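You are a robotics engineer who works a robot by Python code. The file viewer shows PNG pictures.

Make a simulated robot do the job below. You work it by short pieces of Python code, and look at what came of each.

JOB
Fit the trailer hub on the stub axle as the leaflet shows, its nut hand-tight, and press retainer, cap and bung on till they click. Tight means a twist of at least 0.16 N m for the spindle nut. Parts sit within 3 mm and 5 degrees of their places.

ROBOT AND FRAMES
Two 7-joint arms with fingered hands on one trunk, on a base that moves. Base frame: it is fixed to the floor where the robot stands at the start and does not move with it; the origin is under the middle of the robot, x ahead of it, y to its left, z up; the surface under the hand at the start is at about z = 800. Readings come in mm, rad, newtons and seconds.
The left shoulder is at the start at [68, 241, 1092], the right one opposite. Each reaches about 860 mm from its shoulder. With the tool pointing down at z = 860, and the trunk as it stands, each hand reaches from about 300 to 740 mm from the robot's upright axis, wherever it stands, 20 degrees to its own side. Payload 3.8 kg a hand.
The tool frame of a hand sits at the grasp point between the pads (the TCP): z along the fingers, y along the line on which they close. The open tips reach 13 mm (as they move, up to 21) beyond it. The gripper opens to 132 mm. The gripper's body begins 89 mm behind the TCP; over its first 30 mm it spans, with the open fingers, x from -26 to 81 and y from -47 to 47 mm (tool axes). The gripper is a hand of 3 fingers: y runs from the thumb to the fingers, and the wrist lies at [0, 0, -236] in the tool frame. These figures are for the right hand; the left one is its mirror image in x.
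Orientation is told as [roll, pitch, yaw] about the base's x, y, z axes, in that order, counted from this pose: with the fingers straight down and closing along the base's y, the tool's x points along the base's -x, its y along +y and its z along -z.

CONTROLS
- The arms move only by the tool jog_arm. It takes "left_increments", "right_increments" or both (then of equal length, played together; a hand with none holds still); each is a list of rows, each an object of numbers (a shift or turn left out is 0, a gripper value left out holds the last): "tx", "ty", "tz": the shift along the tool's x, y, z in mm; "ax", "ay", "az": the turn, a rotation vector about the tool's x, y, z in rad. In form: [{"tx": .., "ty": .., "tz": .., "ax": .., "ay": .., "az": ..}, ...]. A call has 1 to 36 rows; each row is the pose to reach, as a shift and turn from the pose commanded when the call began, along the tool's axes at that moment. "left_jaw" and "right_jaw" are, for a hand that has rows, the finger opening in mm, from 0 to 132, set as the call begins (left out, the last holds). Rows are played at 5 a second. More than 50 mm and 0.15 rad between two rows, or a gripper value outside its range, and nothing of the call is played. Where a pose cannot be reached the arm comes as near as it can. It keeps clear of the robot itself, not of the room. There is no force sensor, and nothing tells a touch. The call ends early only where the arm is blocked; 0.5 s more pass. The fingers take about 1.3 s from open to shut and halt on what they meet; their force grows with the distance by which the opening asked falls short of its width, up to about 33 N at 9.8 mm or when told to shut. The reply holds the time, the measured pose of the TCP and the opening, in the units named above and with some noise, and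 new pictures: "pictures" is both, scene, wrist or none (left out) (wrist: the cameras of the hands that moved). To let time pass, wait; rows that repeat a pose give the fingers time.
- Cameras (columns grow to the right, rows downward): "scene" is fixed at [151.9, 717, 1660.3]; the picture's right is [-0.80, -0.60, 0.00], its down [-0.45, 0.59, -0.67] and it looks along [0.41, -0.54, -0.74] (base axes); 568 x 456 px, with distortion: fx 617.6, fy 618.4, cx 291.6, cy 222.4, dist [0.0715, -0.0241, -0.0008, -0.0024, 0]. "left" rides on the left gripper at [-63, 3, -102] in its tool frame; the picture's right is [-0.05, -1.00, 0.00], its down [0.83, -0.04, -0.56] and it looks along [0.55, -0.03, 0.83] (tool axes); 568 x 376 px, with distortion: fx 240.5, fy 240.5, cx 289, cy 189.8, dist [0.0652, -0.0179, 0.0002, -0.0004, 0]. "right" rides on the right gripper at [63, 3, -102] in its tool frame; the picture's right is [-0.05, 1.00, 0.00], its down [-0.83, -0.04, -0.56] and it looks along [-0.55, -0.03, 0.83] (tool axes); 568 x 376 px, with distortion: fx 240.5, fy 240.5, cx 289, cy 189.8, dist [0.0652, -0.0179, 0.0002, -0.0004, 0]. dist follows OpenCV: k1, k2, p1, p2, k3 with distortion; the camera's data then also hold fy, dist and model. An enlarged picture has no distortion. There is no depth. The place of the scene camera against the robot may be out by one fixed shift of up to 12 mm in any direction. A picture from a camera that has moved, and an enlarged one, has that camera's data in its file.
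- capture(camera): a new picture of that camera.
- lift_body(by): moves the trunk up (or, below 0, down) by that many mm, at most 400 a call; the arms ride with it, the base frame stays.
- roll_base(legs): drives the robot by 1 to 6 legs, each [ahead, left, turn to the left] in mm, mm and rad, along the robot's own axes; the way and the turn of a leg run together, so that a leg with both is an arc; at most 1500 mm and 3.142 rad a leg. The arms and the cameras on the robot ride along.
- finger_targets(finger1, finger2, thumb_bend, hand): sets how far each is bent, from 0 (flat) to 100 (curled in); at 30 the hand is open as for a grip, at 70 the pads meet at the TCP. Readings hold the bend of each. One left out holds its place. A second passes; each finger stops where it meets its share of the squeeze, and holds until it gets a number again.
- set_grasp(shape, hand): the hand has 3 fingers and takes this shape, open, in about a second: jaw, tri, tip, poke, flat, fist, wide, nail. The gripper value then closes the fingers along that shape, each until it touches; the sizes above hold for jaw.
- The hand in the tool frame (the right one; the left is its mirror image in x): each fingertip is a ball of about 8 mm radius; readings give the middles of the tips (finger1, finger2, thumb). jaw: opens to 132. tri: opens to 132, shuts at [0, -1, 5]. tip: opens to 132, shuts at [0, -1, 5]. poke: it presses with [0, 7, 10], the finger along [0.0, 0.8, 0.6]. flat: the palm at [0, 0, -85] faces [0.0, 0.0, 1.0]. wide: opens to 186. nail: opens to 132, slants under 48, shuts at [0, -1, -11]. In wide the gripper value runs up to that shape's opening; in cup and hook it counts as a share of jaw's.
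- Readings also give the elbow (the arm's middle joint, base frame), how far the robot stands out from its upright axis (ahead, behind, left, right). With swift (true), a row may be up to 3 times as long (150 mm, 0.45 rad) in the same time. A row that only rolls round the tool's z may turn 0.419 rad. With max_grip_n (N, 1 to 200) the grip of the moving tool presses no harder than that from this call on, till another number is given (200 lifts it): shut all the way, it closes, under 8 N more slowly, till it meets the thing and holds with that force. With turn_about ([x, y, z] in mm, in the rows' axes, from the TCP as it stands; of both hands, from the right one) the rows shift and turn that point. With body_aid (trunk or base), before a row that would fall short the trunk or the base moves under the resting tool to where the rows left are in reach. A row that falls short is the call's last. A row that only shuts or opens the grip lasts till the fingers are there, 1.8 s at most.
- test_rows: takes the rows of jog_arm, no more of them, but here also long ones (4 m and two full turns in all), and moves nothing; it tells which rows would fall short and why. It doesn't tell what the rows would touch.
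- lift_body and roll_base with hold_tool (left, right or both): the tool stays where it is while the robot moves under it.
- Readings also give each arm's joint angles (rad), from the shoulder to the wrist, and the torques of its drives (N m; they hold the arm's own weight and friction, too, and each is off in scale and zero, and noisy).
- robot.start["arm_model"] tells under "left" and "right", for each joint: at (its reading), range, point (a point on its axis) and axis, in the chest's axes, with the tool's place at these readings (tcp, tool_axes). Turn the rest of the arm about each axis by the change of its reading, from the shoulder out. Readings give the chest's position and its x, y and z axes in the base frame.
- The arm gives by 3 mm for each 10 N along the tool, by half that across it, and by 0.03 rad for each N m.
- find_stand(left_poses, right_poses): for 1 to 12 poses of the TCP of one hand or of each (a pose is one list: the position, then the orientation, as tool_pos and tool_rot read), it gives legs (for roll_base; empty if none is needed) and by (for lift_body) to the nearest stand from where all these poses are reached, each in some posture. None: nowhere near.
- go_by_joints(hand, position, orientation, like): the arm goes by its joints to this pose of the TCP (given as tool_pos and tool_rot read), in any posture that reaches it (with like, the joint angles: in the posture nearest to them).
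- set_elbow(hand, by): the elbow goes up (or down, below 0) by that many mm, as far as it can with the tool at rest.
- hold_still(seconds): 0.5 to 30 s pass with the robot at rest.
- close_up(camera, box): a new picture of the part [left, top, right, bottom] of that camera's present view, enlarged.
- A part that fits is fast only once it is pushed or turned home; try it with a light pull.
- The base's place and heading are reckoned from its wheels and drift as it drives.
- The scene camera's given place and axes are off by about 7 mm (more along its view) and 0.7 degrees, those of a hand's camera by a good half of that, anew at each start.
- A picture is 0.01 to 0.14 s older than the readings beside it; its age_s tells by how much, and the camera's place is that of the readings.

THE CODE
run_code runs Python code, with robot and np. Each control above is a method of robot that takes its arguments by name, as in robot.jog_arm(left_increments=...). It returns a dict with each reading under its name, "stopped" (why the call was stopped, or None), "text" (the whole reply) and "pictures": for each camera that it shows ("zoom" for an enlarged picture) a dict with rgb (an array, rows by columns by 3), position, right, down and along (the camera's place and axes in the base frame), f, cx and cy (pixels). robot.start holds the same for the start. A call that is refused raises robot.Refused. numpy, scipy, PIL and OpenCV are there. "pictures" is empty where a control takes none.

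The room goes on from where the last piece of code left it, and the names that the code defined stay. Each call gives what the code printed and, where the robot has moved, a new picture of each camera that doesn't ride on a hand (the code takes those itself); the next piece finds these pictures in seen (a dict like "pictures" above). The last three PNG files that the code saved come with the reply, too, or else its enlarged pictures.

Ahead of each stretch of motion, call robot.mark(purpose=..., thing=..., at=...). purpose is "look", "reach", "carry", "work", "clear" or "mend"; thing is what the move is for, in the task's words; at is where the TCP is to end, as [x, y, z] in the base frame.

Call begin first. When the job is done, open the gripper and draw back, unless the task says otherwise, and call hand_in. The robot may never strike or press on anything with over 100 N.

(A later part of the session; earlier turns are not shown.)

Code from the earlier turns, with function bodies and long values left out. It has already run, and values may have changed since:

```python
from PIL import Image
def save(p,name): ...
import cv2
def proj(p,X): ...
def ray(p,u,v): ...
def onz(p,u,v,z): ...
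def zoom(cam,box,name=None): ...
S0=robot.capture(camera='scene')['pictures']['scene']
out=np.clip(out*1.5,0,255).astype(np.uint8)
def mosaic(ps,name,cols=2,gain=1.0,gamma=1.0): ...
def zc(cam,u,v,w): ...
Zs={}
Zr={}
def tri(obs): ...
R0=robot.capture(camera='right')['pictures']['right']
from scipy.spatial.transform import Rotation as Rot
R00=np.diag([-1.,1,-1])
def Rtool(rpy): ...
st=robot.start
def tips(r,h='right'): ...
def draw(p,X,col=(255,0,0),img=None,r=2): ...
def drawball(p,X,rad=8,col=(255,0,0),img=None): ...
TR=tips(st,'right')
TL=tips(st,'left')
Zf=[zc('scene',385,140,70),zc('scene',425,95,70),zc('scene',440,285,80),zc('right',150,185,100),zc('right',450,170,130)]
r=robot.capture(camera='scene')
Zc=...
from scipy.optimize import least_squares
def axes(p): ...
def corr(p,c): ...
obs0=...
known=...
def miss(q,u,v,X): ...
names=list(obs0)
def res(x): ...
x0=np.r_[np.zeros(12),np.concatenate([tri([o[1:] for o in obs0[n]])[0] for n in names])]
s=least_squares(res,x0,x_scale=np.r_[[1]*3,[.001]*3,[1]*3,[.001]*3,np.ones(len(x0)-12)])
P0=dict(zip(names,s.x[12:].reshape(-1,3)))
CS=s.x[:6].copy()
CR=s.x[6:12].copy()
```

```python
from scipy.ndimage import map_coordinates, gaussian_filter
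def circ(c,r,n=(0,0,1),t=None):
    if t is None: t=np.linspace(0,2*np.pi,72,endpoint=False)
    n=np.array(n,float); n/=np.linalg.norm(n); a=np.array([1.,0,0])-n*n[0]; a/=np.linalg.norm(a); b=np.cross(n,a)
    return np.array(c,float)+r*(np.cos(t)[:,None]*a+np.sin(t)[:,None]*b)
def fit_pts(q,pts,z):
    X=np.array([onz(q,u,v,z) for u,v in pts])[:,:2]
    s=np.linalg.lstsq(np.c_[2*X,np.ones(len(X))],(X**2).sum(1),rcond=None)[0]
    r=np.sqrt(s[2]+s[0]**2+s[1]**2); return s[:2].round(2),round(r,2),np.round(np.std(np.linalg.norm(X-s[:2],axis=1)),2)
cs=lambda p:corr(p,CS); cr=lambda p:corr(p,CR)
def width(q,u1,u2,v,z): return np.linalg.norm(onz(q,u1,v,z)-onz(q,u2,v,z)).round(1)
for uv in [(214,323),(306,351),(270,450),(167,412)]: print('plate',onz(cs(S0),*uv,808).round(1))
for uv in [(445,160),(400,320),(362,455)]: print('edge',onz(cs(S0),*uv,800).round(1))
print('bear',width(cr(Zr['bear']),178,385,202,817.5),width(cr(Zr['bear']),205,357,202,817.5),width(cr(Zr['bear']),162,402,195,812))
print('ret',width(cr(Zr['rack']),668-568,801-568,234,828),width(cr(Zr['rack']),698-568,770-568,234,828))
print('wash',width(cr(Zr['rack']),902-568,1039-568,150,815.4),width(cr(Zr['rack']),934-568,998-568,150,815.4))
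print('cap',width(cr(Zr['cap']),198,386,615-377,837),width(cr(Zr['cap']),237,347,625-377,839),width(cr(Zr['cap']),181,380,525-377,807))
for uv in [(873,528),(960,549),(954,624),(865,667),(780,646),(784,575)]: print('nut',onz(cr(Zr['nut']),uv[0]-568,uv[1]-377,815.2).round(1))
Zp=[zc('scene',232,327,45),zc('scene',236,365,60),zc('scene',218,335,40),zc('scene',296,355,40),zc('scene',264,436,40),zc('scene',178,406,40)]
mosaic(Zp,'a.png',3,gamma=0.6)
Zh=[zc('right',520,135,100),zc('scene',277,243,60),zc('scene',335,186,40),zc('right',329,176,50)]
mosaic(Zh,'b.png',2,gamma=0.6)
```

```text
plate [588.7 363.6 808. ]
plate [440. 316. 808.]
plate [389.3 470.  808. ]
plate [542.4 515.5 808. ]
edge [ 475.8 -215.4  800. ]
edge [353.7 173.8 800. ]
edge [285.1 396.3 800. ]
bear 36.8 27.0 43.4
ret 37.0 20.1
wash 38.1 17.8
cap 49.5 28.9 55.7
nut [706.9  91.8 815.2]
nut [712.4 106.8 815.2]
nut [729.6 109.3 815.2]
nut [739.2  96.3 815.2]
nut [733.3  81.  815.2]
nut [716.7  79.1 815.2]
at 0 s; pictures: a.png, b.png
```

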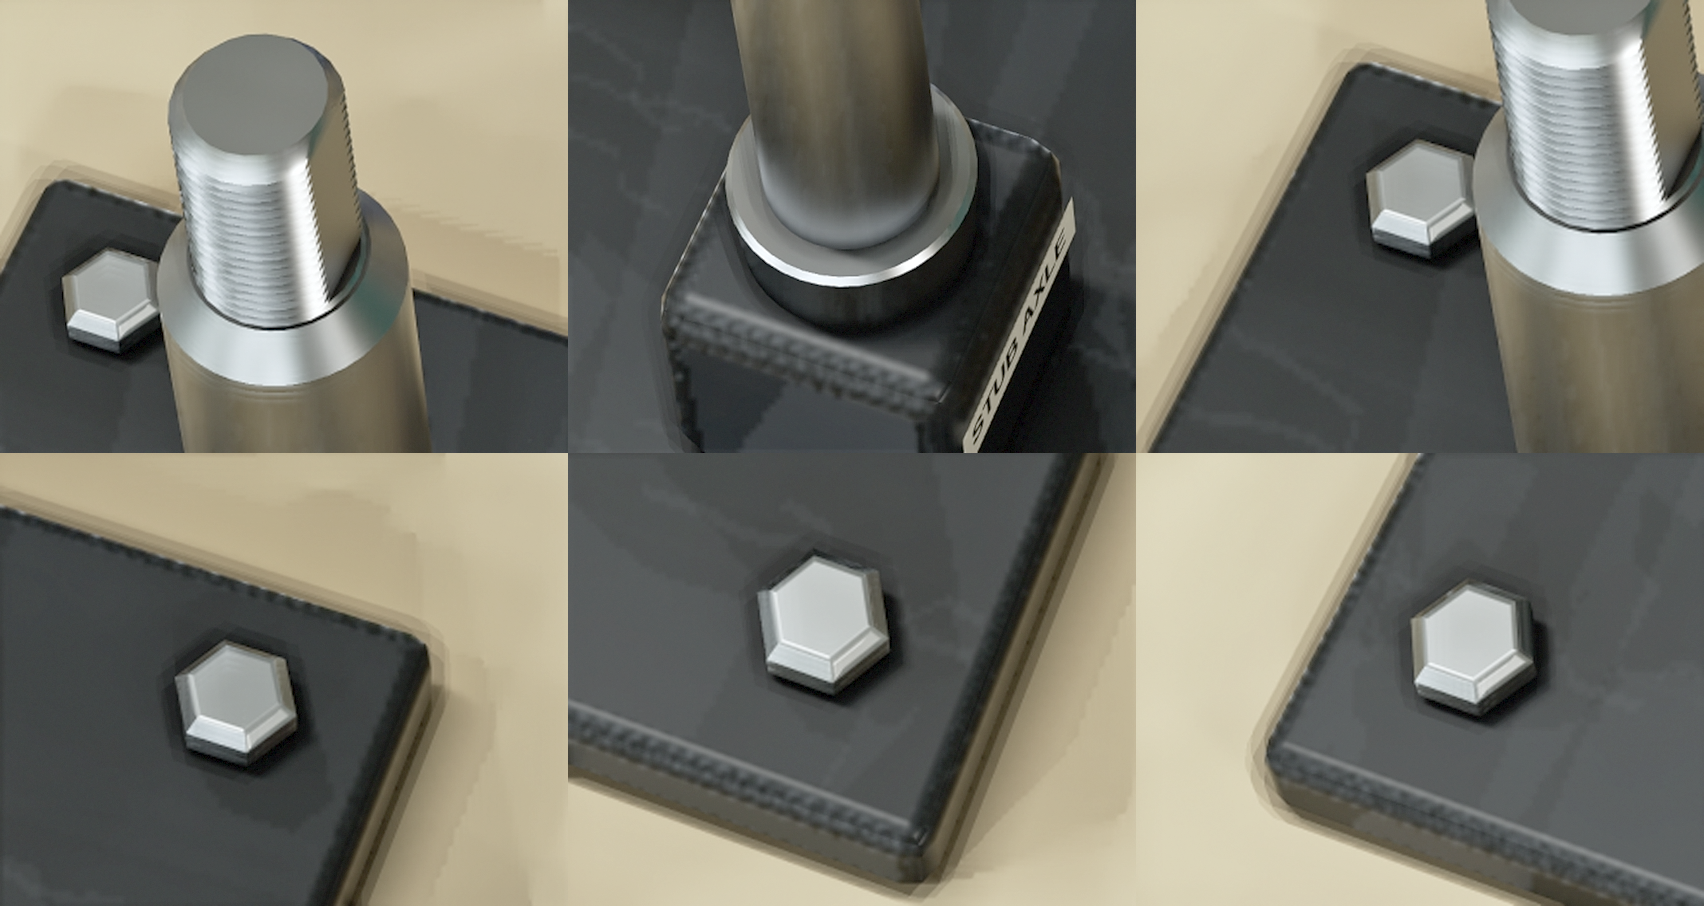

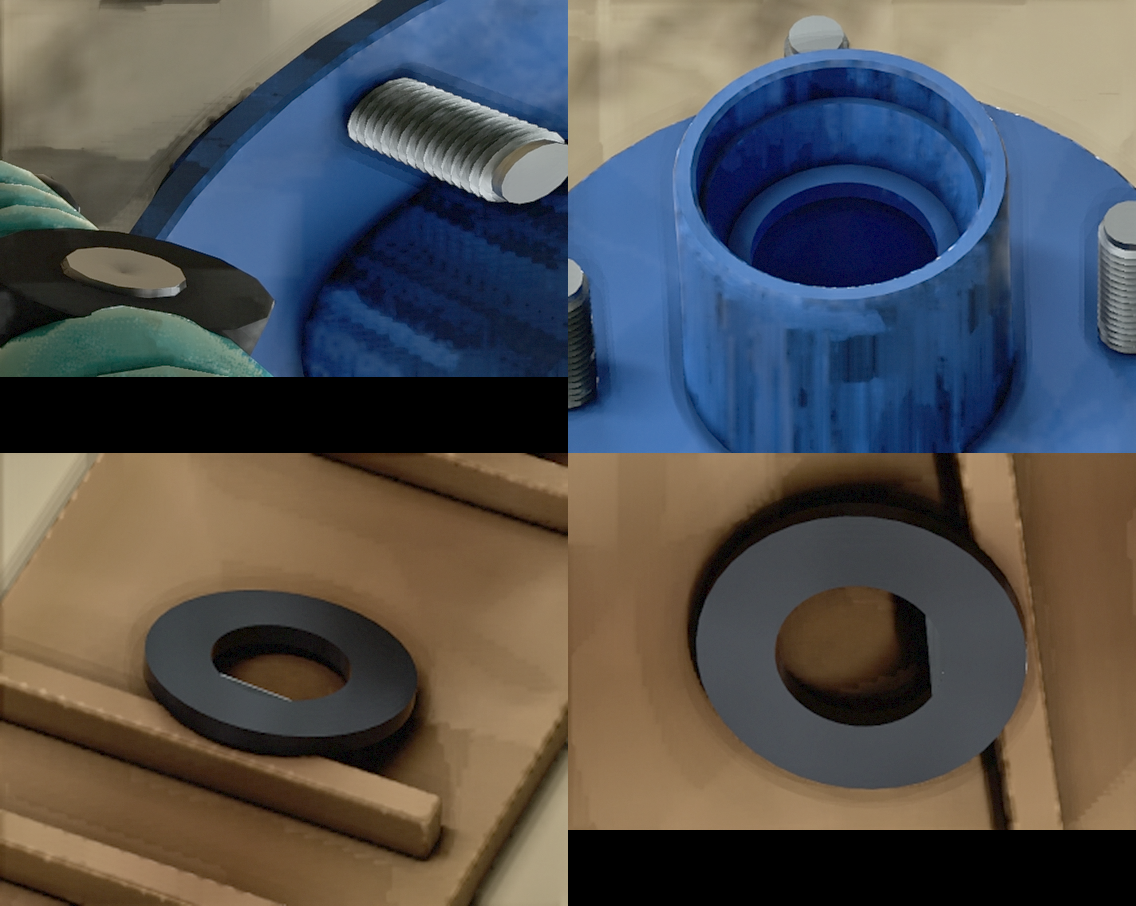

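```python
def edges(q,X,Xout,rng=8,minmag=3,sig=1.2,pol=0):
    im=gaussian_filter(q['rgb'].astype(float),(sig,sig,0)); h,w=im.shape[:2]
    uv=proj(q,X); T=np.gradient(uv,axis=0); N=np.c_[T[:,1],-T[:,0]]; N/=np.linalg.norm(N,axis=1)[:,None]
    sg=np.sign(((proj(q,Xout)-uv)*N).sum(1)); N*=sg[:,None]
    s=np.arange(-rng,rng+.01,0.25); o=[]
    for a,n in zip(uv,N):
        P=a+s[:,None]*n
        if P.min()<1 or P[:,0].max()>w-2 or P[:,1].max()>h-2: continue
        pr=np.stack([map_coordinates(im[...,k],[P[:,1],P[:,0]],order=1) for k in range(3)],1)
        g=np.gradient(pr,0.25,axis=0); m=np.linalg.norm(g,axis=1)
        if pol: m=m*(np.sign(g.sum(1))==pol)
        k=np.argmax(m*(1-0.3*(s/rng)**2))
        if m[k]>minmag and 0<k<len(s)-1:
            lo,hi=max(k-3,0),min(k+4,len(s)); ww=np.maximum(m[lo:hi]-0.7*m[k],0); o.append((P[lo:hi]*ww[:,None]).sum(0)/ww.sum())
    return np.array(o).reshape(-1,2)
def rays(q,uv):
    assert 'dist' not in q
    D=q['along']+((uv[:,0]-q['cx'])/q['f'])[:,None]*q['right']+((uv[:,1]-q['cy'])/q['f'])[:,None]*q['down']
    return D/np.linalg.norm(D,axis=1)[:,None]
def cres(q,uv,c,r,n):
    D=rays(q,uv); n=np.array(n,float)/np.linalg.norm(n); t=((c-q['position'])@n)/(D@n); X=q['position']+D*t[:,None]
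    e=X-c; rr=np.linalg.norm(e,axis=1); u=e/rr[:,None]; tg=np.cross(n,u); m=np.cross(D,tg); m/=np.linalg.norm(m,axis=1)[:,None]
    return (rr-r)*np.abs((u*m).sum(1))
def fitc(views,c,r,n=(0,0,1),free='xyzr',rngs=(10,5,3),pol=0,minmag=2):
    # views: list of (q, (t0,t1) deg or None)
    x=np.r_[c,r,n[0]/n[2],n[1]/n[2]].astype(float); idx=['xyzrab'.index(k) for k in free]
    for rng in rngs:
        E=[]
        for q,ar in views:
            ars=[(0,360)] if ar is None else (ar if isinstance(ar,list) else [ar])
            nn=(x[4],x[5],1); e=[]
            for a in ars:
                t=np.radians(np.arange(a[0],a[1],3.)); e.append(edges(q,circ(x[:3],x[3],nn,t),circ(x[:3],x[3]+.5,nn,t),rng,minmag,pol=pol))
            E.append(np.concatenate(e))
        def f(y):
            z=x.copy(); z[idx]=y
            return np.concatenate([cres(q,e,z[:3],z[3],(z[4],z[5],1)) for (q,_),e in zip(views,E)])
        s=least_squares(f,x[idx],loss='cauchy',f_scale=0.15,x_scale=np.array([1,1,1,1,.03,.03])[idx]); x[idx]=s.x
    ims=[]
    for (q,_),e in zip(views,E):
        im=np.ascontiguousarray((255*(q['rgb']/255.)**0.7).astype(np.uint8))
        for u,v in e: im[int(round(v)),int(round(u))]=(0,255,0)
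        ims.append(draw(q,circ(x[:3],x[3],(x[4],x[5],1)),(255,0,0),im,0.6))
    return x,round(float(np.median(np.abs(s.fun))),3),ims,E
A=[]
x,e,ims,_=fitc([(cs(Zh[2]),None),(cr(Zh[3]),None)],P0['wash'],19,(0.03,-0.17,1),'xyzrab'); print('washer',x,e); A+=ims; WASH=x
x,e,ims,_=fitc([(cs(Zc[8]),None),(cr(Zc[6]),None)],P0['ret'],18.3,(0,0,1),'xyzrab'); print('ret',x,e); A+=ims; RET=x
x,e,ims,_=fitc([(cs(Zs['bear']),None),(cr(Zr['bear']),None)],P0['bear'],13.5,(0,0,1),'xyzrab'); print('bear',x,e); A+=ims
x,e,ims,_=fitc([(cs(Zs['capnut']),None),(cr(Zr['cap']),None)],P0['cap'],14.5,(0,0,1),'xyzrab'); print('cap',x,e); A+=ims
mosaic(A,'a.png',4)
B=[onz(cs(z),u,v,814) for z,u,v in [(Zp[2],1420-1136,182),(Zp[3],233,686-453),(Zp[4],821-568,607-453),(Zp[5],1471-1136,633-453)]]
print(np.array(B),np.mean(B,0),[np.degrees(np.arctan2(*(B[i]-B[j])[1::-1])) for i,j in [(0,1),(3,2),(2,1),(3,0)]])
SP=np.mean(B,0)
def onaxis(q,u,v,xy):
    d=ray(q,u,v); o=q['position']; t=((xy-o[:2])@d[:2])/(d[:2]@d[:2]); X=o+t*d; return X
for n,z,u,v in [('top',Zp[0],256,96),('cone',Zp[0],283,287),('collar',Zp[1],852-568,172)]: print(n,onaxis(cs(z),u,v,SP[:2]))
print('hubstud',tri([(cs(Zs['hub']),1003-568,147),(cr(Zh[0]),538,172)]))
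```

```text
washer [607.386  -7.984 815.642  18.924   0.055  -0.243] 0.019
ret [623.759 -74.471 827.743  18.426   0.011  -0.001] 0.106
bear [499.465 -70.165 816.9    13.714   0.004   0.006] 0.041
cap [752.333 -24.981 839.269  14.356   0.007   0.006] 0.035
[[569.64  374.55  814.   ]
 [450.26  337.592 814.   ]
 [413.489 457.646 814.   ]
 [532.816 494.327 814.   ]] [491.551 416.029 814.   ] [np.float64(17.201724477024413), np.float64(17.087246094874697), np.float64(107.0295219626077), np.float64(107.08911672410838)]
top [492.158 416.688 979.564]
cone [492.118 416.645 942.681]
collar [491.679 416.168 870.315]
hubstud (array([535.5, 185. , 876.6]), [array([-0.4, -0. , -0.2]), array([0.4, 0. , 0.2])])
at 0 s; pictures: none, as the robot has not moved
```

View /workdir/runs/start0/a.png

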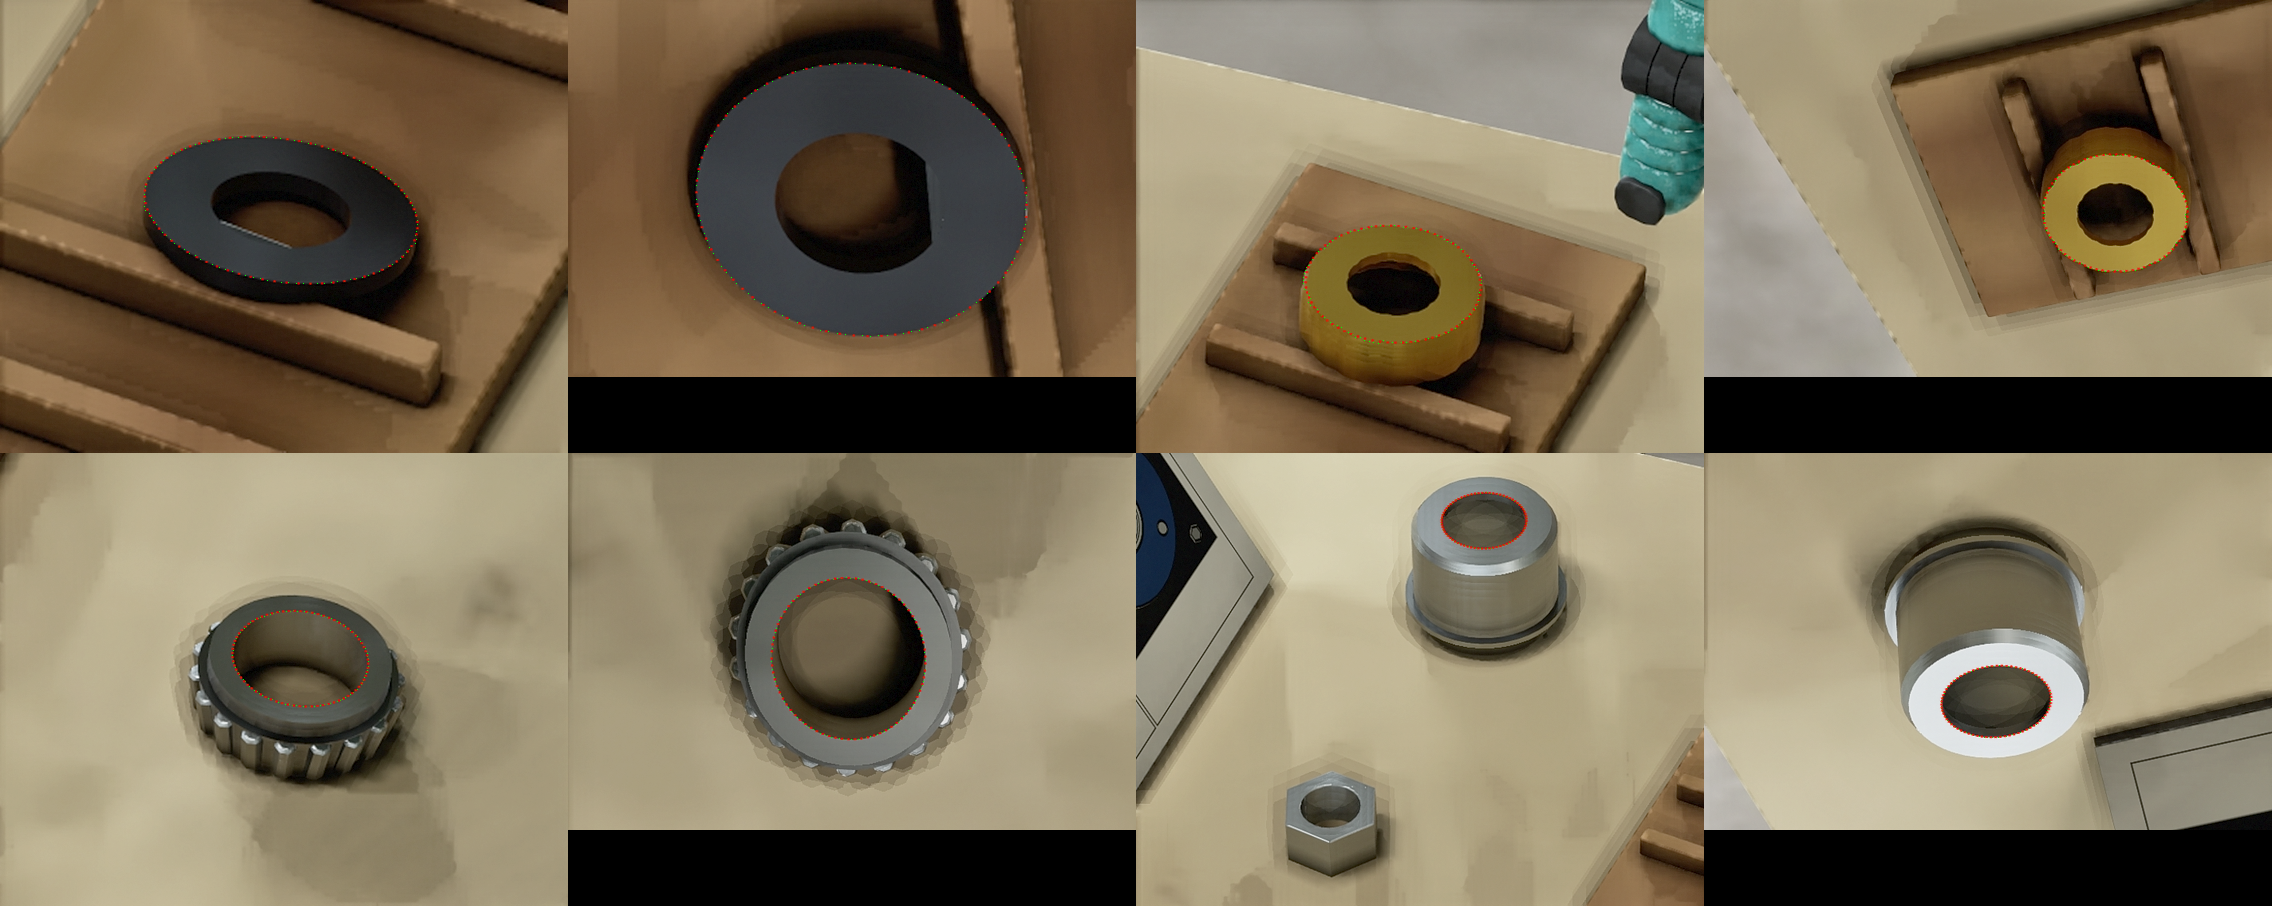

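```python
q=cs(Zs['hub'])
ST=np.array([onz(q,u-568,v,876.6) for u,v in [(1003,147),(864,288),(689,179),(832,46)]])
print(ST,ST.mean(0)); HC=ST.mean(0)[:2]
print('stud ang',np.degrees(np.arctan2(ST[:,1]-HC[1],ST[:,0]-HC[0])),np.linalg.norm(ST[:,:2]-HC,axis=1))
def prof(q,xy,pts):
    # circle on a vertical axis through image points -> z, r
    def f(x): return [np.linalg.norm(onz(q,u,v,x[0])[:2]-xy)-x[1] for u,v in pts]
    z0=onaxis(q,*np.mean(pts,0),xy)[2]
    s=least_squares(f,[z0,20]); return s.x.round(1),np.round(s.fun,1)
qh=cs(Zh[1]); m=lambda L:[(u-568,v) for u,v in L]
print('rim out',prof(qh,HC,m([(840,49),(842,299),(677,180),(1003,170)])))
print('rim in',prof(qh,HC,m([(840,60),(842,288),(692,180),(992,170)])))
print('step1',prof(qh,HC,m([(840,98),(705,185),(975,180)])))
print('step2',prof(qh,HC,m([(840,164),(728,245),(955,232)])))
print('step3',prof(qh,HC,m([(840,183),(750,255),(940,245)])))
print('flange',prof(q,HC,m([(650,235),(850,383),(1050,222),(740,97)])))
print('flange low',prof(q,HC,m([(850,397),(700,345),(1000,335)])))
print('boss foot',prof(q,HC,m([(760,230),(845,290),(940,225)])))
SP=np.array([491.9,416.4])
q0=cs(Zp[0]); q1=cs(Zp[1])
print('tip',prof(q0,SP,[(256,35),(256,155),(182,100),(328,90)]))
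print('thread top',prof(q0,SP,[(168,110),(256,183),(200,166)]))
print('thread bot',prof(q0,SP,[(188,262),(275,329),(368,245)]))
print('cone bot',prof(q0,SP,[(158,285),(285,386),(409,262)]))
print('shaft foot',prof(q1,SP,m([(759,170),(850,251),(938,165)])))
print('collar',prof(q1,SP,m([(727,180),(850,287),(977,170)])))
qb=cs(Zs['bung']); mb=lambda L:[(u-1136,v-453) for u,v in L]
for z in [803,806,810]: print('bung disc',z,fit_pts(qb,mb([(1302,686),(1421,798),(1540,690),(1421,572)]),z))
for z in [815,818,821]: print('bung knob',z,fit_pts(qb,mb([(1373,645),(1424,691),(1475,645),(1424,598)]),z))
Zb=zc('scene',331,385,36); Zcap=zc('scene',281,149,42); mosaic([Zb,Zcap,zc('scene',255,191,30),zc('scene',398,192,36)],'a.png',2,gamma=0.6)
Image.fromarray(out[535:980,30:900]).resize((1740,890),Image.LANCZOS).save('c.png')
```

```text
[[535.959 184.886 876.6  ]
 [536.844 256.79  876.6  ]
 [608.24  255.732 876.6  ]
 [606.905 183.561 876.6  ]] [571.987 220.242 876.6  ]
stud ang [-135.539  133.877   44.39   -46.411] [50.479 50.703 50.733 50.644]
rim out (array([897.9,  28.1]), array([ 0.1,  0.1,  0. , -0.3]))
rim in (array([897.8,  25.8]), array([-0. , -0. , -0.2,  0.2]))
step1 (array([890. ,  23.8]), array([-0. ,  0.3, -0.3]))
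step2 (array([876.4,  20.1]), array([ 0. ,  0.2, -0.2]))
step3 (array([875.3,  16.7]), array([-0. , -0.3,  0.3]))
flange (array([847.4,  65.4]), array([-0.3, -0. ,  0.4, -0. ]))
flange low (array([836.9,  63.2]), array([ 0. ,  0.6, -0.6]))
boss foot (array([848.5,  29.6]), array([-0.3, -0. ,  0.3]))
tip (array([979.8,   7.5]), array([-0.1, -0. ,  0.6, -0.4]))
thread top (array([978. ,   9.6]), array([ 0. ,  0. , -0.1]))
thread bot (array([949.8,   9.6]), array([ 0.3,  0.1, -0.4]))
cone bot (array([944.6,  13.4]), array([ 0.1,  0. , -0.1]))
shaft foot (array([871. ,  13.5]), array([ 0.1,  0.1, -0.2]))
collar (array([869.5,  18.8]), array([-0.2, -0.1,  0.3]))
bung disc 803 (array([377.39, 337.8 ]), np.float64(19.18), np.float64(0.32))
bung disc 806 (array([376.62, 339.15]), np.float64(19.11), np.float64(0.32))
bung disc 810 (array([375.6 , 340.95]), np.float64(19.02), np.float64(0.31))
bung knob 815 (array([377.73, 337.4 ]), np.float64(8.0), np.float64(0.01))
bung knob 818 (array([376.95, 338.78]), np.float64(7.97), np.float64(0.01))
bung knob 821 (array([376.17, 340.15]), np.float64(7.94), np.float64(0.01))
at 0 s; pictures: a.png, c.png
```

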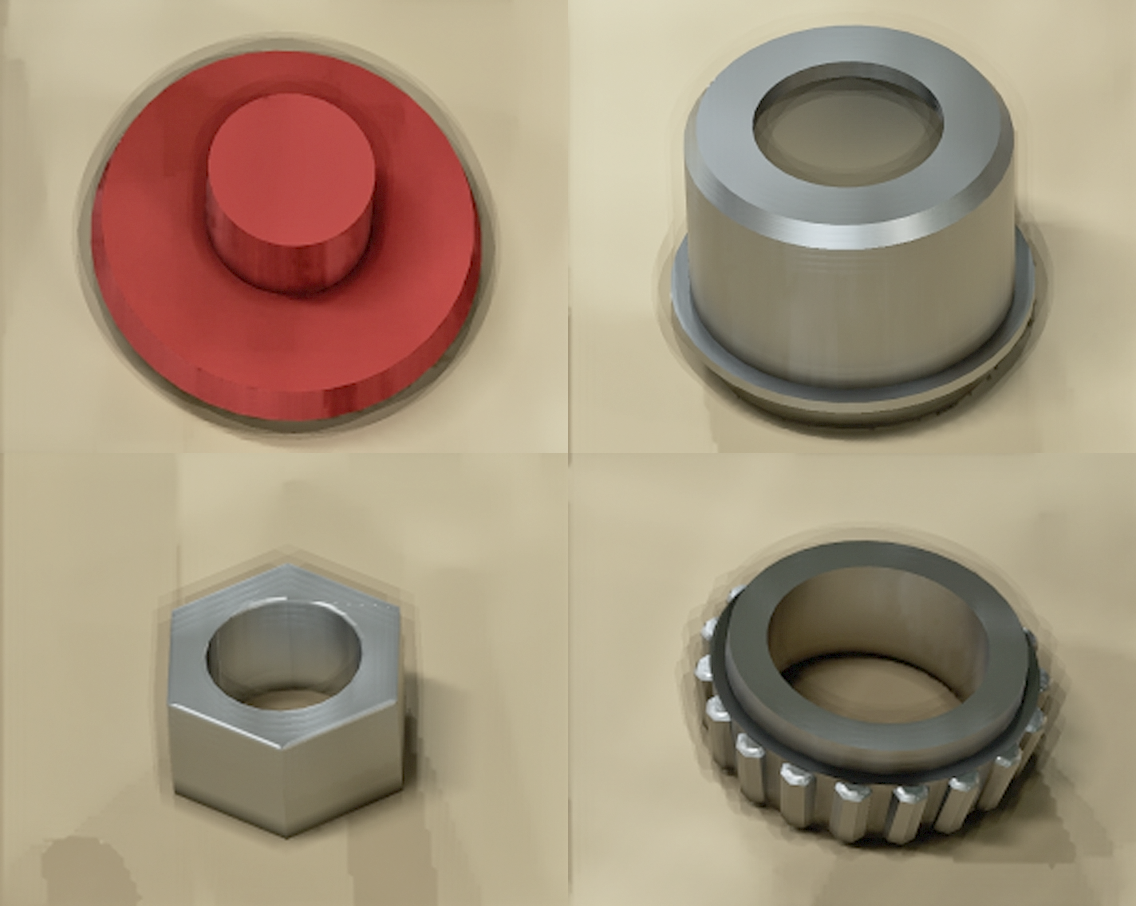

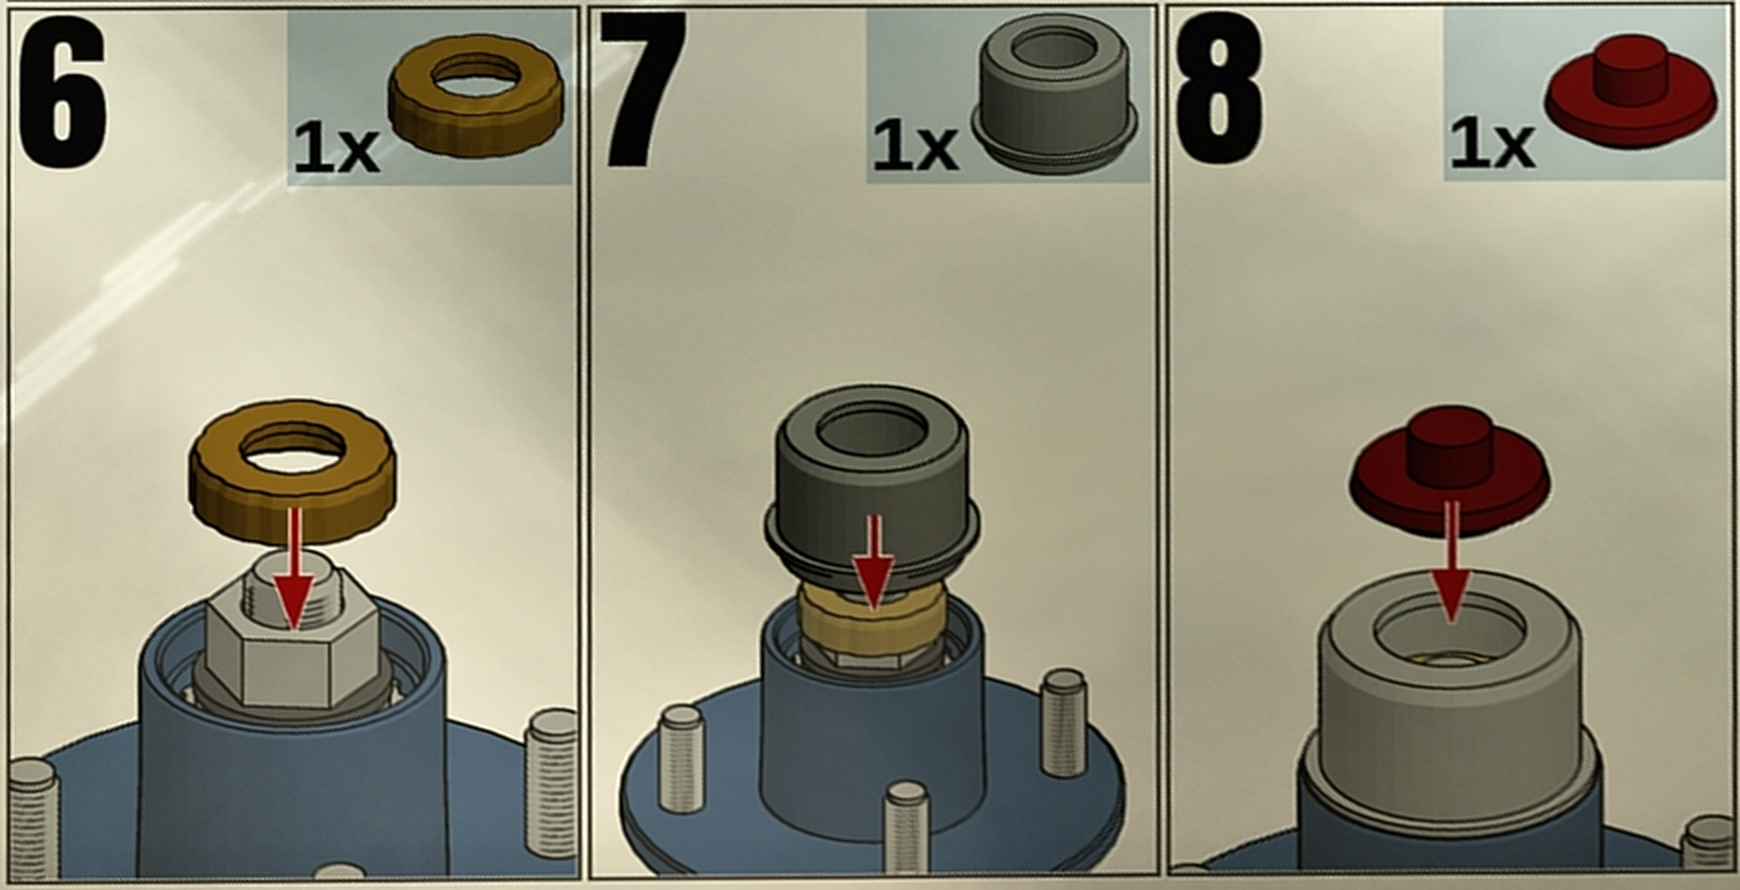

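```python
AM=robot.start['arm_model']
def fk(qj,h='right',full=False):
    m=AM[h]; R=np.eye(3); t=np.zeros(3); pts=[]; axs=[]
    for a,p,w,qq in zip(m['at'],m['point'],m['axis'],qj):
        p=np.array(p); w=np.array(w)/np.linalg.norm(w)
        pts.append(R@p+t); axs.append(R@w)
        Ri=Rot.from_rotvec(w*(qq-a)).as_matrix(); t=t+R@(p-Ri@p); R=R@Ri
    P=R@np.array(m['tcp'])+t; Rt=R@np.array(m['tool_axes']).T
    return (P,Rt,np.array(pts),np.array(axs)) if full else (P,Rt)
CH=np.array(st['chest axes']).T; CP=np.array(st['chest position'])
P,Rt=fk(st['right_joint angles']); print(CH@P+CP,CH@Rt)
LIM=np.array(AM['right']['range'])
def ik(Pw,Rw,cp,ch,q0,h='right',it=80,w7=1):
    P=ch.T@(np.array(Pw)-cp); R=ch.T@Rw; qj=np.array(q0,float); mid=LIM.mean(1); half=(LIM[:,1]-LIM[:,0])/2
    for i in range(it):
        p,r,pts,axs=fk(qj,h,True); e=np.r_[(P-p)/300,Rot.from_matrix(R@r.T).as_rotvec()]
        J=np.r_[np.cross(axs,p-pts).T/300,axs.T]; Jp=J.T@np.linalg.inv(J@J.T+1e-3*np.eye(6))
        g=-((qj-mid)/half)**7*0.3*(i<it-10); d=Jp@e+(np.eye(7)-np.linalg.pinv(J)@J)@g
        d*=min(1,0.3/max(np.abs(d).max(),1e-9)); qj=np.clip(qj+d,LIM[:,0],LIM[:,1])
    return qj,np.linalg.norm(e)*300,np.minimum(qj-LIM[:,0],LIM[:,1]-qj)
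Rz=lambda d:Rot.from_euler('z',d,degrees=True).as_matrix()
RT=lambda d:Rz(d)@R00
poses={'hub':([572,220,886],20),'high':([492,416,1090],38),'sp':([492,416,960],38),'bear':([499,-70,812],0),'bearup':([499,-70,950],0),'wash':([607,-8,815],-79),'nut':([723,94,810],20),'ret':([624,-74,820],0),'cap':([752,-25,825],0),'bung':([377,338,812],38)}
print(robot.find_stand(right_poses=[list(map(float,p))+[0,0,float(np.radians(y))] for p,y in poses.values()])['text'])
import itertools
def evalstand(bx,by,th,lift,pitch,verbose=False):
    ch=Rz(th)@Rot.from_euler('y',pitch).as_matrix(); cp=np.array([bx,by,0])+Rz(th)@np.array([33.2*pitch/0.416,0,1100.5+lift])
    o={}
    for n,(p,y) in poses.items():
        qj,e,mg=ik(p,RT(y),cp,ch,st['right_joint angles'],it=40)
        o[n]=(round(float(mg[:6].min()),2) if e<2 else -round(float(e)),qj.round(2))
        if verbose: print(n,o[n])
    return {k:v[0] for k,v in o.items()}
import time; t0=time.time()
print(evalstand(30,150,40,0,0.416,True)); print(time.time()-t0)
```

```text
[503.975 -51.175 987.544] [[-1.     0.     0.001]
 [ 0.     1.    -0.001]
 [-0.001 -0.001 -1.   ]]
legs: [[150.0, 225.0, 0.0], [0.0, 0.0, 0.262]]
by: 0.0
hub (0.5, array([ 1.61,  1.49, -1.13,  1.99,  1.67, -1.5 , -0.33]))
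high (0.3, array([ 2.42,  0.92, -1.52,  1.4 ,  2.05, -1.71, -0.53]))
sp (0.47, array([ 2.14,  0.94, -1.46,  1.6 ,  1.84, -1.54, -0.42]))
bear (0.1, array([ 0.96,  2.39, -1.38,  2.41,  1.68, -0.63, -0.55]))
bearup (-14, array([ 1.81,  2.57, -1.45,  2.39,  1.92, -1.44, -0.69]))
wash (0.46, array([ 0.85,  2.09, -0.98,  2.05,  1.82, -0.92,  0.8 ]))
nut (0.63, array([ 1.17,  1.56, -0.9 ,  1.51,  1.62, -1.37, -0.96]))
ret (0.39, array([ 0.98,  2.18, -1.24,  1.95,  1.95, -0.86, -0.86]))
cap (0.71, array([ 0.92,  1.75, -0.8 ,  1.38,  1.8 , -1.29, -0.94]))
bung (0.37, array([ 1.8 ,  0.93, -1.43,  2.14,  1.46, -1.4 ,  0.09]))
{'hub': 0.5, 'high': 0.3, 'sp': 0.47, 'bear': 0.1, 'bearup': -14, 'wash': 0.46, 'nut': 0.63, 'ret': 0.39, 'cap': 0.71, 'bung': 0.37}
0.24469351768493652
at 0 s; pictures: scene
```

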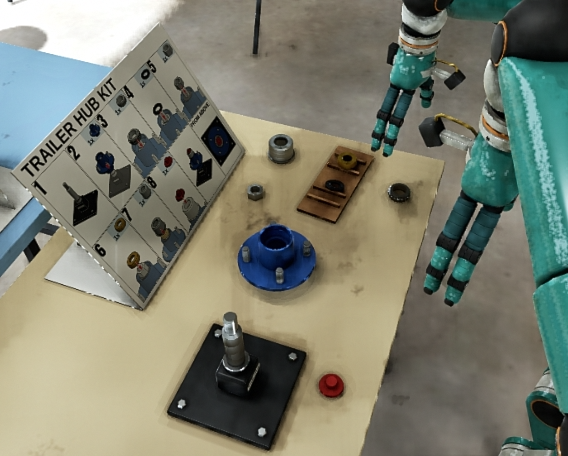

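```python
rs=[]
for th in [18,26,34,42]:
  for d in [330,370,410]:
    for s_ in [100,160,220,280]:
        n_=np.array([0.954,0.298]); t_=np.array([-0.298,0.954]); b=n_*(390-d)+t_*s_
        o=evalstand(b[0],b[1],th,0,0.416); rs.append((min(o.values()),th,d,s_,b.round(),o))
rs.sort(key=lambda a:-a[0])
for a in rs[:14]: print(a)
```

```text
(0.29, 26, 330, 220, array([ -8., 228.]), {'hub': 0.51, 'high': 0.3, 'sp': 0.47, 'bear': 0.41, 'bearup': 0.29, 'wash': 0.71, 'nut': 0.55, 'ret': 0.76, 'cap': 0.51, 'bung': 0.41})
(0.28, 18, 330, 220, array([ -8., 228.]), {'hub': 0.52, 'high': 0.28, 'sp': 0.45, 'bear': 0.5, 'bearup': 0.52, 'wash': 0.59, 'nut': 0.52, 'ret': 0.6, 'cap': 0.45, 'bung': 0.55})
(0.28, 26, 330, 160, array([ 10., 171.]), {'hub': 0.52, 'high': 0.28, 'sp': 0.45, 'bear': 0.3, 'bearup': 0.31, 'wash': 0.65, 'nut': 0.55, 'ret': 0.71, 'cap': 0.53, 'bung': 0.57})
(0.26, 26, 330, 280, array([-26., 285.]), {'hub': 0.5, 'high': 0.3, 'sp': 0.47, 'bear': 0.41, 'bearup': 0.26, 'wash': 0.75, 'nut': 0.54, 'ret': 0.76, 'cap': 0.35, 'bung': 0.29})
(0.25, 34, 370, 160, array([-29., 159.]), {'hub': 0.5, 'high': 0.27, 'sp': 0.44, 'bear': 0.36, 'bearup': 0.25, 'wash': 0.76, 'nut': 0.55, 'ret': 0.69, 'cap': 0.52, 'bung': 0.55})
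(0.24, 18, 330, 160, array([ 10., 171.]), {'hub': 0.52, 'high': 0.24, 'sp': 0.43, 'bear': 0.38, 'bearup': 0.4, 'wash': 0.58, 'nut': 0.53, 'ret': 0.59, 'cap': 0.5, 'bung': 0.62})
(0.23, 26, 370, 160, array([-29., 159.]), {'hub': 0.51, 'high': 0.23, 'sp': 0.42, 'bear': 0.44, 'bearup': 0.46, 'wash': 0.61, 'nut': 0.52, 'ret': 0.63, 'cap': 0.49, 'bung': 0.61})
(0.23, 34, 370, 100, array([-11., 101.]), {'hub': 0.51, 'high': 0.23, 'sp': 0.42, 'bear': 0.27, 'bearup': 0.28, 'wash': 0.68, 'nut': 0.55, 'ret': 0.77, 'cap': 0.53, 'bung': 0.6})
(0.22, 42, 410, 100, array([-49.,  89.]), {'hub': 0.49, 'high': 0.23, 'sp': 0.41, 'bear': 0.33, 'bearup': 0.22, 'wash': 0.75, 'nut': 0.55, 'ret': 0.62, 'cap': 0.53, 'bung': 0.59})
(0.21, 26, 330, 100, array([ 27., 113.]), {'hub': 0.53, 'high': 0.23, 'sp': 0.42, 'bear': 0.21, 'bearup': 0.24, 'wash': 0.61, 'nut': 0.55, 'ret': 0.66, 'cap': 0.53, 'bung': 0.61})
(0.19, 34, 370, 220, array([-46., 216.]), {'hub': 0.49, 'high': 0.28, 'sp': 0.45, 'bear': 0.35, 'bearup': 0.19, 'wash': 0.72, 'nut': 0.55, 'ret': 0.66, 'cap': 0.5, 'bung': 0.41})
(0.15, 34, 410, 160, array([-67., 147.]), {'hub': 0.49, 'high': 0.23, 'sp': 0.42, 'bear': 0.5, 'bearup': 0.35, 'wash': 0.66, 'nut': 0.52, 'ret': 0.71, 'cap': 0.15, 'bung': 0.6})
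(0.14, 34, 330, 160, array([ 10., 171.]), {'hub': 0.51, 'high': 0.3, 'sp': 0.47, 'bear': 0.22, 'bearup': 0.14, 'wash': 0.61, 'nut': 0.58, 'ret': 0.56, 'cap': 0.58, 'bung': 0.43})
(0.14, 42, 410, 160, array([-67., 147.]), {'hub': 0.49, 'high': 0.26, 'sp': 0.43, 'bear': 0.31, 'bearup': 0.14, 'wash': 0.65, 'nut': 0.55, 'ret': 0.58, 'cap': 0.52, 'bung': 0.54})
at 0 s; pictures: none, as the robot has not moved
```

```python
robot.mark(purpose='reach',thing='trailer hub',at=[572,220,886])
r=robot.roll_base(legs=[[45,197,0.454]],hold_tool='right'); print(r['text'])
last=r
R1=robot.capture(camera='right')['pictures']['right']; save(R1,'r.png')
```

```text
clock: 4.9
left_tool_pos: [112.4, 553.5, 1154.8]
left_tool_rot: [0.001, -0.001, 0.453]
left_width: 132.1
left_shape: jaw
left_bend: [30.0, 30.0, 30.0]
left_fingertips: [[-12.6, 74.6, 4.9], [12.1, 73.8, 5.6], [-0.1, -75.0, 4.4]]
left_joint angles: [0.801, 2.248, 0.449, 2.119, -0.557, 1.806, -0.627]
left_joint torques: [3.34, 10.76, 3.36, -4.35, -0.01, 0.01, -0.08]
left_elbow: [-145.4, 674.8, 1294.2]
right_tool_pos: [502.7, -53.9, 986.8]
right_tool_rot: [0.004, 0.001, 0.0]
right_width: 131.9
right_shape: jaw
right_bend: [30.0, 30.0, 30.0]
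right_fingertips: [[12.2, 73.5, 4.4], [-12.0, 74.7, 5.5], [0.1, -75.2, 4.2]]
right_joint angles: [1.124, 2.278, -0.738, 2.08, 2.115, -1.361, -0.826]
right_joint torques: [1.67, 7.52, 4.41, -1.35, -0.1, -0.07, -0.07]
right_elbow: [269.1, -237.4, 1271.2]
trunk travel left (down, up): [-399.0, 82.0]
robot x, y, heading: [0.4, 199.9, 0.451]
stands out: [397.0, 280.0, 567.0, 585.0]
chest position: [29.5, 214.2, 1098.3]
chest axes: [[0.8224, 0.3984, -0.406], [-0.4359, 0.9, 0.0001], [0.3655, 0.1769, 0.9139]]
at 5 s; pictures: scene, r.png
```

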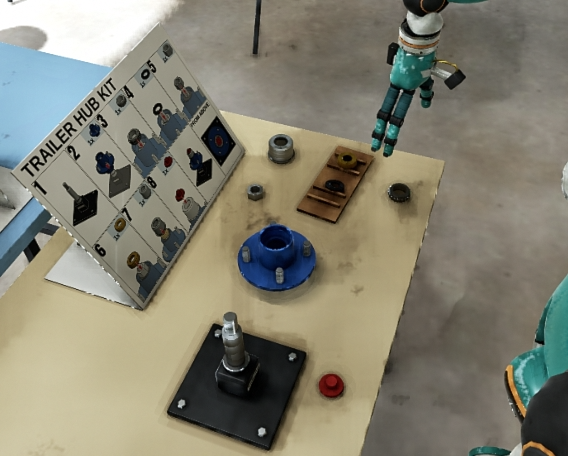

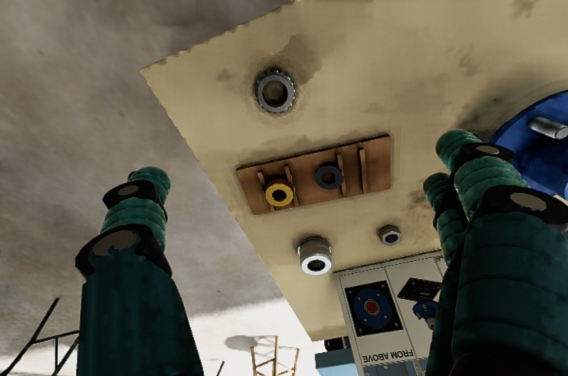

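```python
for i in range(3):
    p=robot.capture(camera='right')['pictures']['right']; print(p['position'],p['along'],p['right'])
print(robot.capture(camera='scene')['pictures']['scene']['position'])
def zat(cam,X,w,C=None):
    p=robot.capture(camera=cam)['pictures'][cam]; C=(CS if cam=='scene' else CR) if C is None else C
    u,v=proj(corr(p,C),X)[0]; return zc(cam,u,v,w)
for n,c,rad,nn in [('bear',[499.465,-70.165,816.9],13.714,(0,0,1)),('wash',WASH[:3],18.92,(0.055,-0.243,1)),('cap',[752.333,-24.981,839.269],14.356,(0,0,1))]:
    z=zat('right',c,80)
    x,e,ims,_=fitc([(cr(z),None)],c,rad,nn,'xy',rngs=(25,12,5,3)); print(n,x[:3]-c,e)
def pose(r,h='right'): return np.array(r[h+'_tool_pos'],float),Rtool(r[h+'_tool_rot'])
CMD=list(pose(last))
from scipy.spatial.transform import Slerp
def mkrows(poses_):
    P0_,R0_=CMD; rows=[]
    for P,R in poses_:
        t=R0_.T@(np.array(P)-P0_); a=Rot.from_matrix(R0_.T@R).as_rotvec()
        rows.append(dict(tx=float(t[0]),ty=float(t[1]),tz=float(t[2]),ax=float(a[0]),ay=float(a[1]),az=float(a[2])))
    return rows
def plan(wps,R=None,v=38,w=0.13,blend=40,rspan=(0,1),nmin=2):
    pts=[CMD[0]]+[np.array(p,float) for p in wps]; R=CMD[1] if R is None else R
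    dense=[pts[0]]
    for i in range(1,len(pts)-1):
        a,b,c=pts[i-1],pts[i],pts[i+1]; la,lc=np.linalg.norm(b-a),np.linalg.norm(c-b)
        da=min(blend,la*(0.5 if i>1 else 0.8)); dc=min(blend,lc*(0.5 if i<len(pts)-2 else 0.8))
        s0=b+(a-b)*da/la; s1=b+(c-b)*dc/lc
        dense+=[(1-t)**2*s0+2*t*(1-t)*b+t*t*s1 for t in np.linspace(0,1,12)]
    dense.append(pts[-1]); dense=np.array(dense); L=np.r_[0,np.cumsum(np.linalg.norm(np.diff(dense,axis=0),axis=1)+1e-9)]
    rv=Rot.from_matrix(CMD[1].T@R).as_rotvec(); ang=np.linalg.norm(rv)
    n=max(nmin,int(np.ceil(max(L[-1]/v,ang/w/(rspan[1]-rspan[0])))))
    while True:
        sp=np.minimum(1,np.minimum((np.arange(n)+1)/2.5,(n-np.arange(n))/3.)); s=np.cumsum(sp)/sp.sum()
        sr=np.clip((s-rspan[0])/(rspan[1]-rspan[0]),0,1)
        if np.diff(np.r_[0,s]).max()*L[-1]<=v and np.diff(np.r_[0,sr]).max()*ang<=w: break
        n+=1
    return [(np.array([np.interp(k*L[-1],L,dense[:,j]) for j in range(3)]),CMD[1]@Rot.from_rotvec(rv*kr).as_matrix()) for k,kr in zip(s,sr)]
def show(r):
    P,R=pose(r); print('t',r['clock'],'stopped',r['stopped'],'pos',P,'rpy',np.degrees(r['right_tool_rot']).round(1),'err',(P-CMD[0]).round(1),np.degrees(Rot.from_matrix(R@CMD[1].T).as_rotvec()).round(2),'w',r['right_width'],'\n  tips',r['right_fingertips'],'q',r['right_joint angles'],'tau',r['right_joint torques'],'trunk',r['trunk travel left (down, up)'])
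def play(ps,jaw=None,**kw):
    global last
    if jaw is not None: kw['right_jaw']=float(jaw)
    r=robot.jog_arm(right_increments=mkrows(ps),**kw); last=r
    CMD[0],CMD[1]=np.array(ps[-1][0],float),ps[-1][1]
    show(r)
    if r['stopped']: print(r['text'])
    return r
def test(ps): print(robot.test_rows(right_increments=mkrows(ps))['text'][:600])
ps=plan([[572,220,955]],RT(-1)); print(len(ps)); test(ps)
```

```text
[ 440.6  -52.7 1089.6] [ 0.553 -0.027 -0.833] [0.051 0.999 0.002]
[ 440.6  -52.7 1089.6] [ 0.553 -0.027 -0.833] [0.051 0.999 0.002]
[ 440.6  -52.7 1089.6] [ 0.553 -0.027 -0.833] [0.051 0.999 0.002]
[ 151.9  716.9 1660.3]
bear [-0.388 -4.499  0.   ] 0.012
wash [-0.212 -5.238  0.   ] 0.024
cap [-0.96  -6.059  0.   ] 0.065
10
every row is in reach
right fingertips at the last pose, as now bent (base frame): [[561.0, 293.0, 950.0], [585.0, 293.0, 950.0], [571.0, 144.0, 951.0]]
at 5 s; pictures: scene, 072_zoom.png, 074_zoom.png, 076_zoom.png
```

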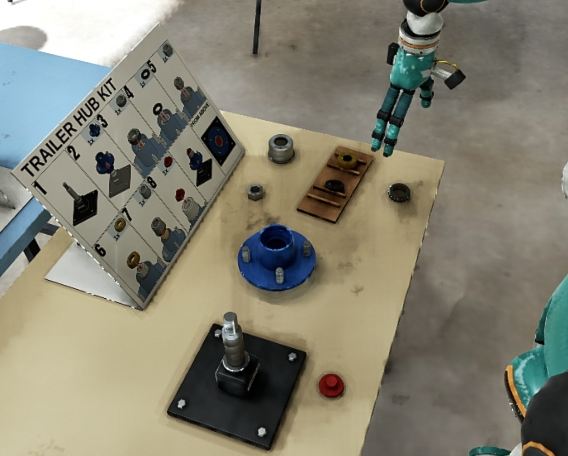

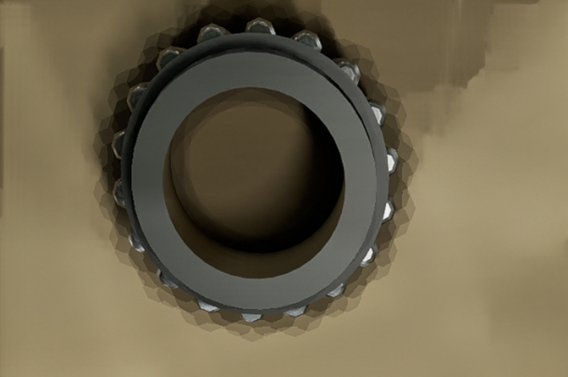

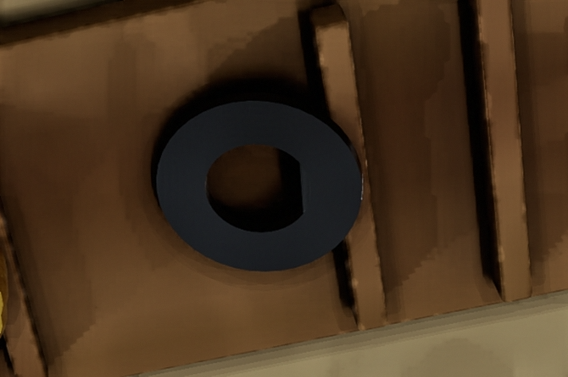

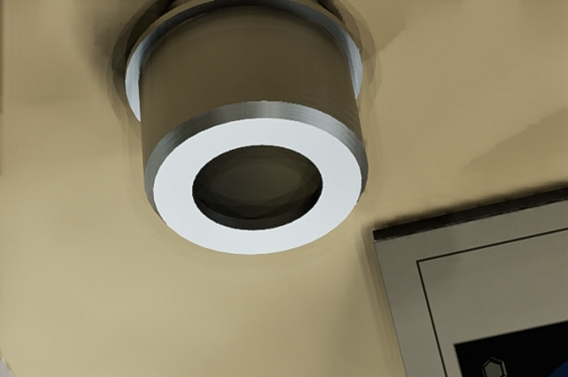

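```python
robot.mark(purpose='reach',thing='trailer hub',at=[572,215,893])
r=play(plan([[572,215.3,955]],RT(-1)),jaw=88)
R2=robot.capture(camera='right')['pictures']['right']; print(R2['position'],R2['along'],R2['right'])
A0=axes(R0); P_,R_=pose(r); print('cam in tool',R_.T@(R2['position']-P_),R_.T@axes(R2))
P_,R_=pose(st); print('cam in tool',R_.T@(R0['position']-P_),R_.T@axes(R0))
ZH=zat('right',[572,215,898],200)
mosaic([R2,ZH],'a.png',2,gamma=0.6)
```

```text
t 7.3 stopped None pos [571.8 216.1 955.5] rpy [-0.3  0.1 -1. ] err [-0.2  0.8  0.5] [-0.34  0.06  0.03] w 87.3 
  tips [[11.6, 52.2, 4.6], [-12.0, 51.7, 5.0], [-0.6, -53.9, 4.1]] q [1.693, 1.18, -0.908, 1.707, 1.627, -1.822, -0.182] tau [12.36, 5.09, 5.59, 1.45, -0.15, 0.01, -0.05] trunk [-399.0, 82.0]
[ 507.9  219.6 1056.6] [ 0.554 -0.042 -0.831] [ 0.068  0.998 -0.005]
cam in tool [  64.051    1.807 -101.049] [[-0.051 -0.83  -0.556]
 [ 0.999 -0.043 -0.027]
 [-0.001 -0.556  0.831]]
cam in tool [  63.202    4.241 -102.155] [[-0.05  -0.83  -0.556]
 [ 0.999 -0.04  -0.03 ]
 [ 0.003 -0.556  0.831]]
at 7 s; pictures: scene, a.png
```

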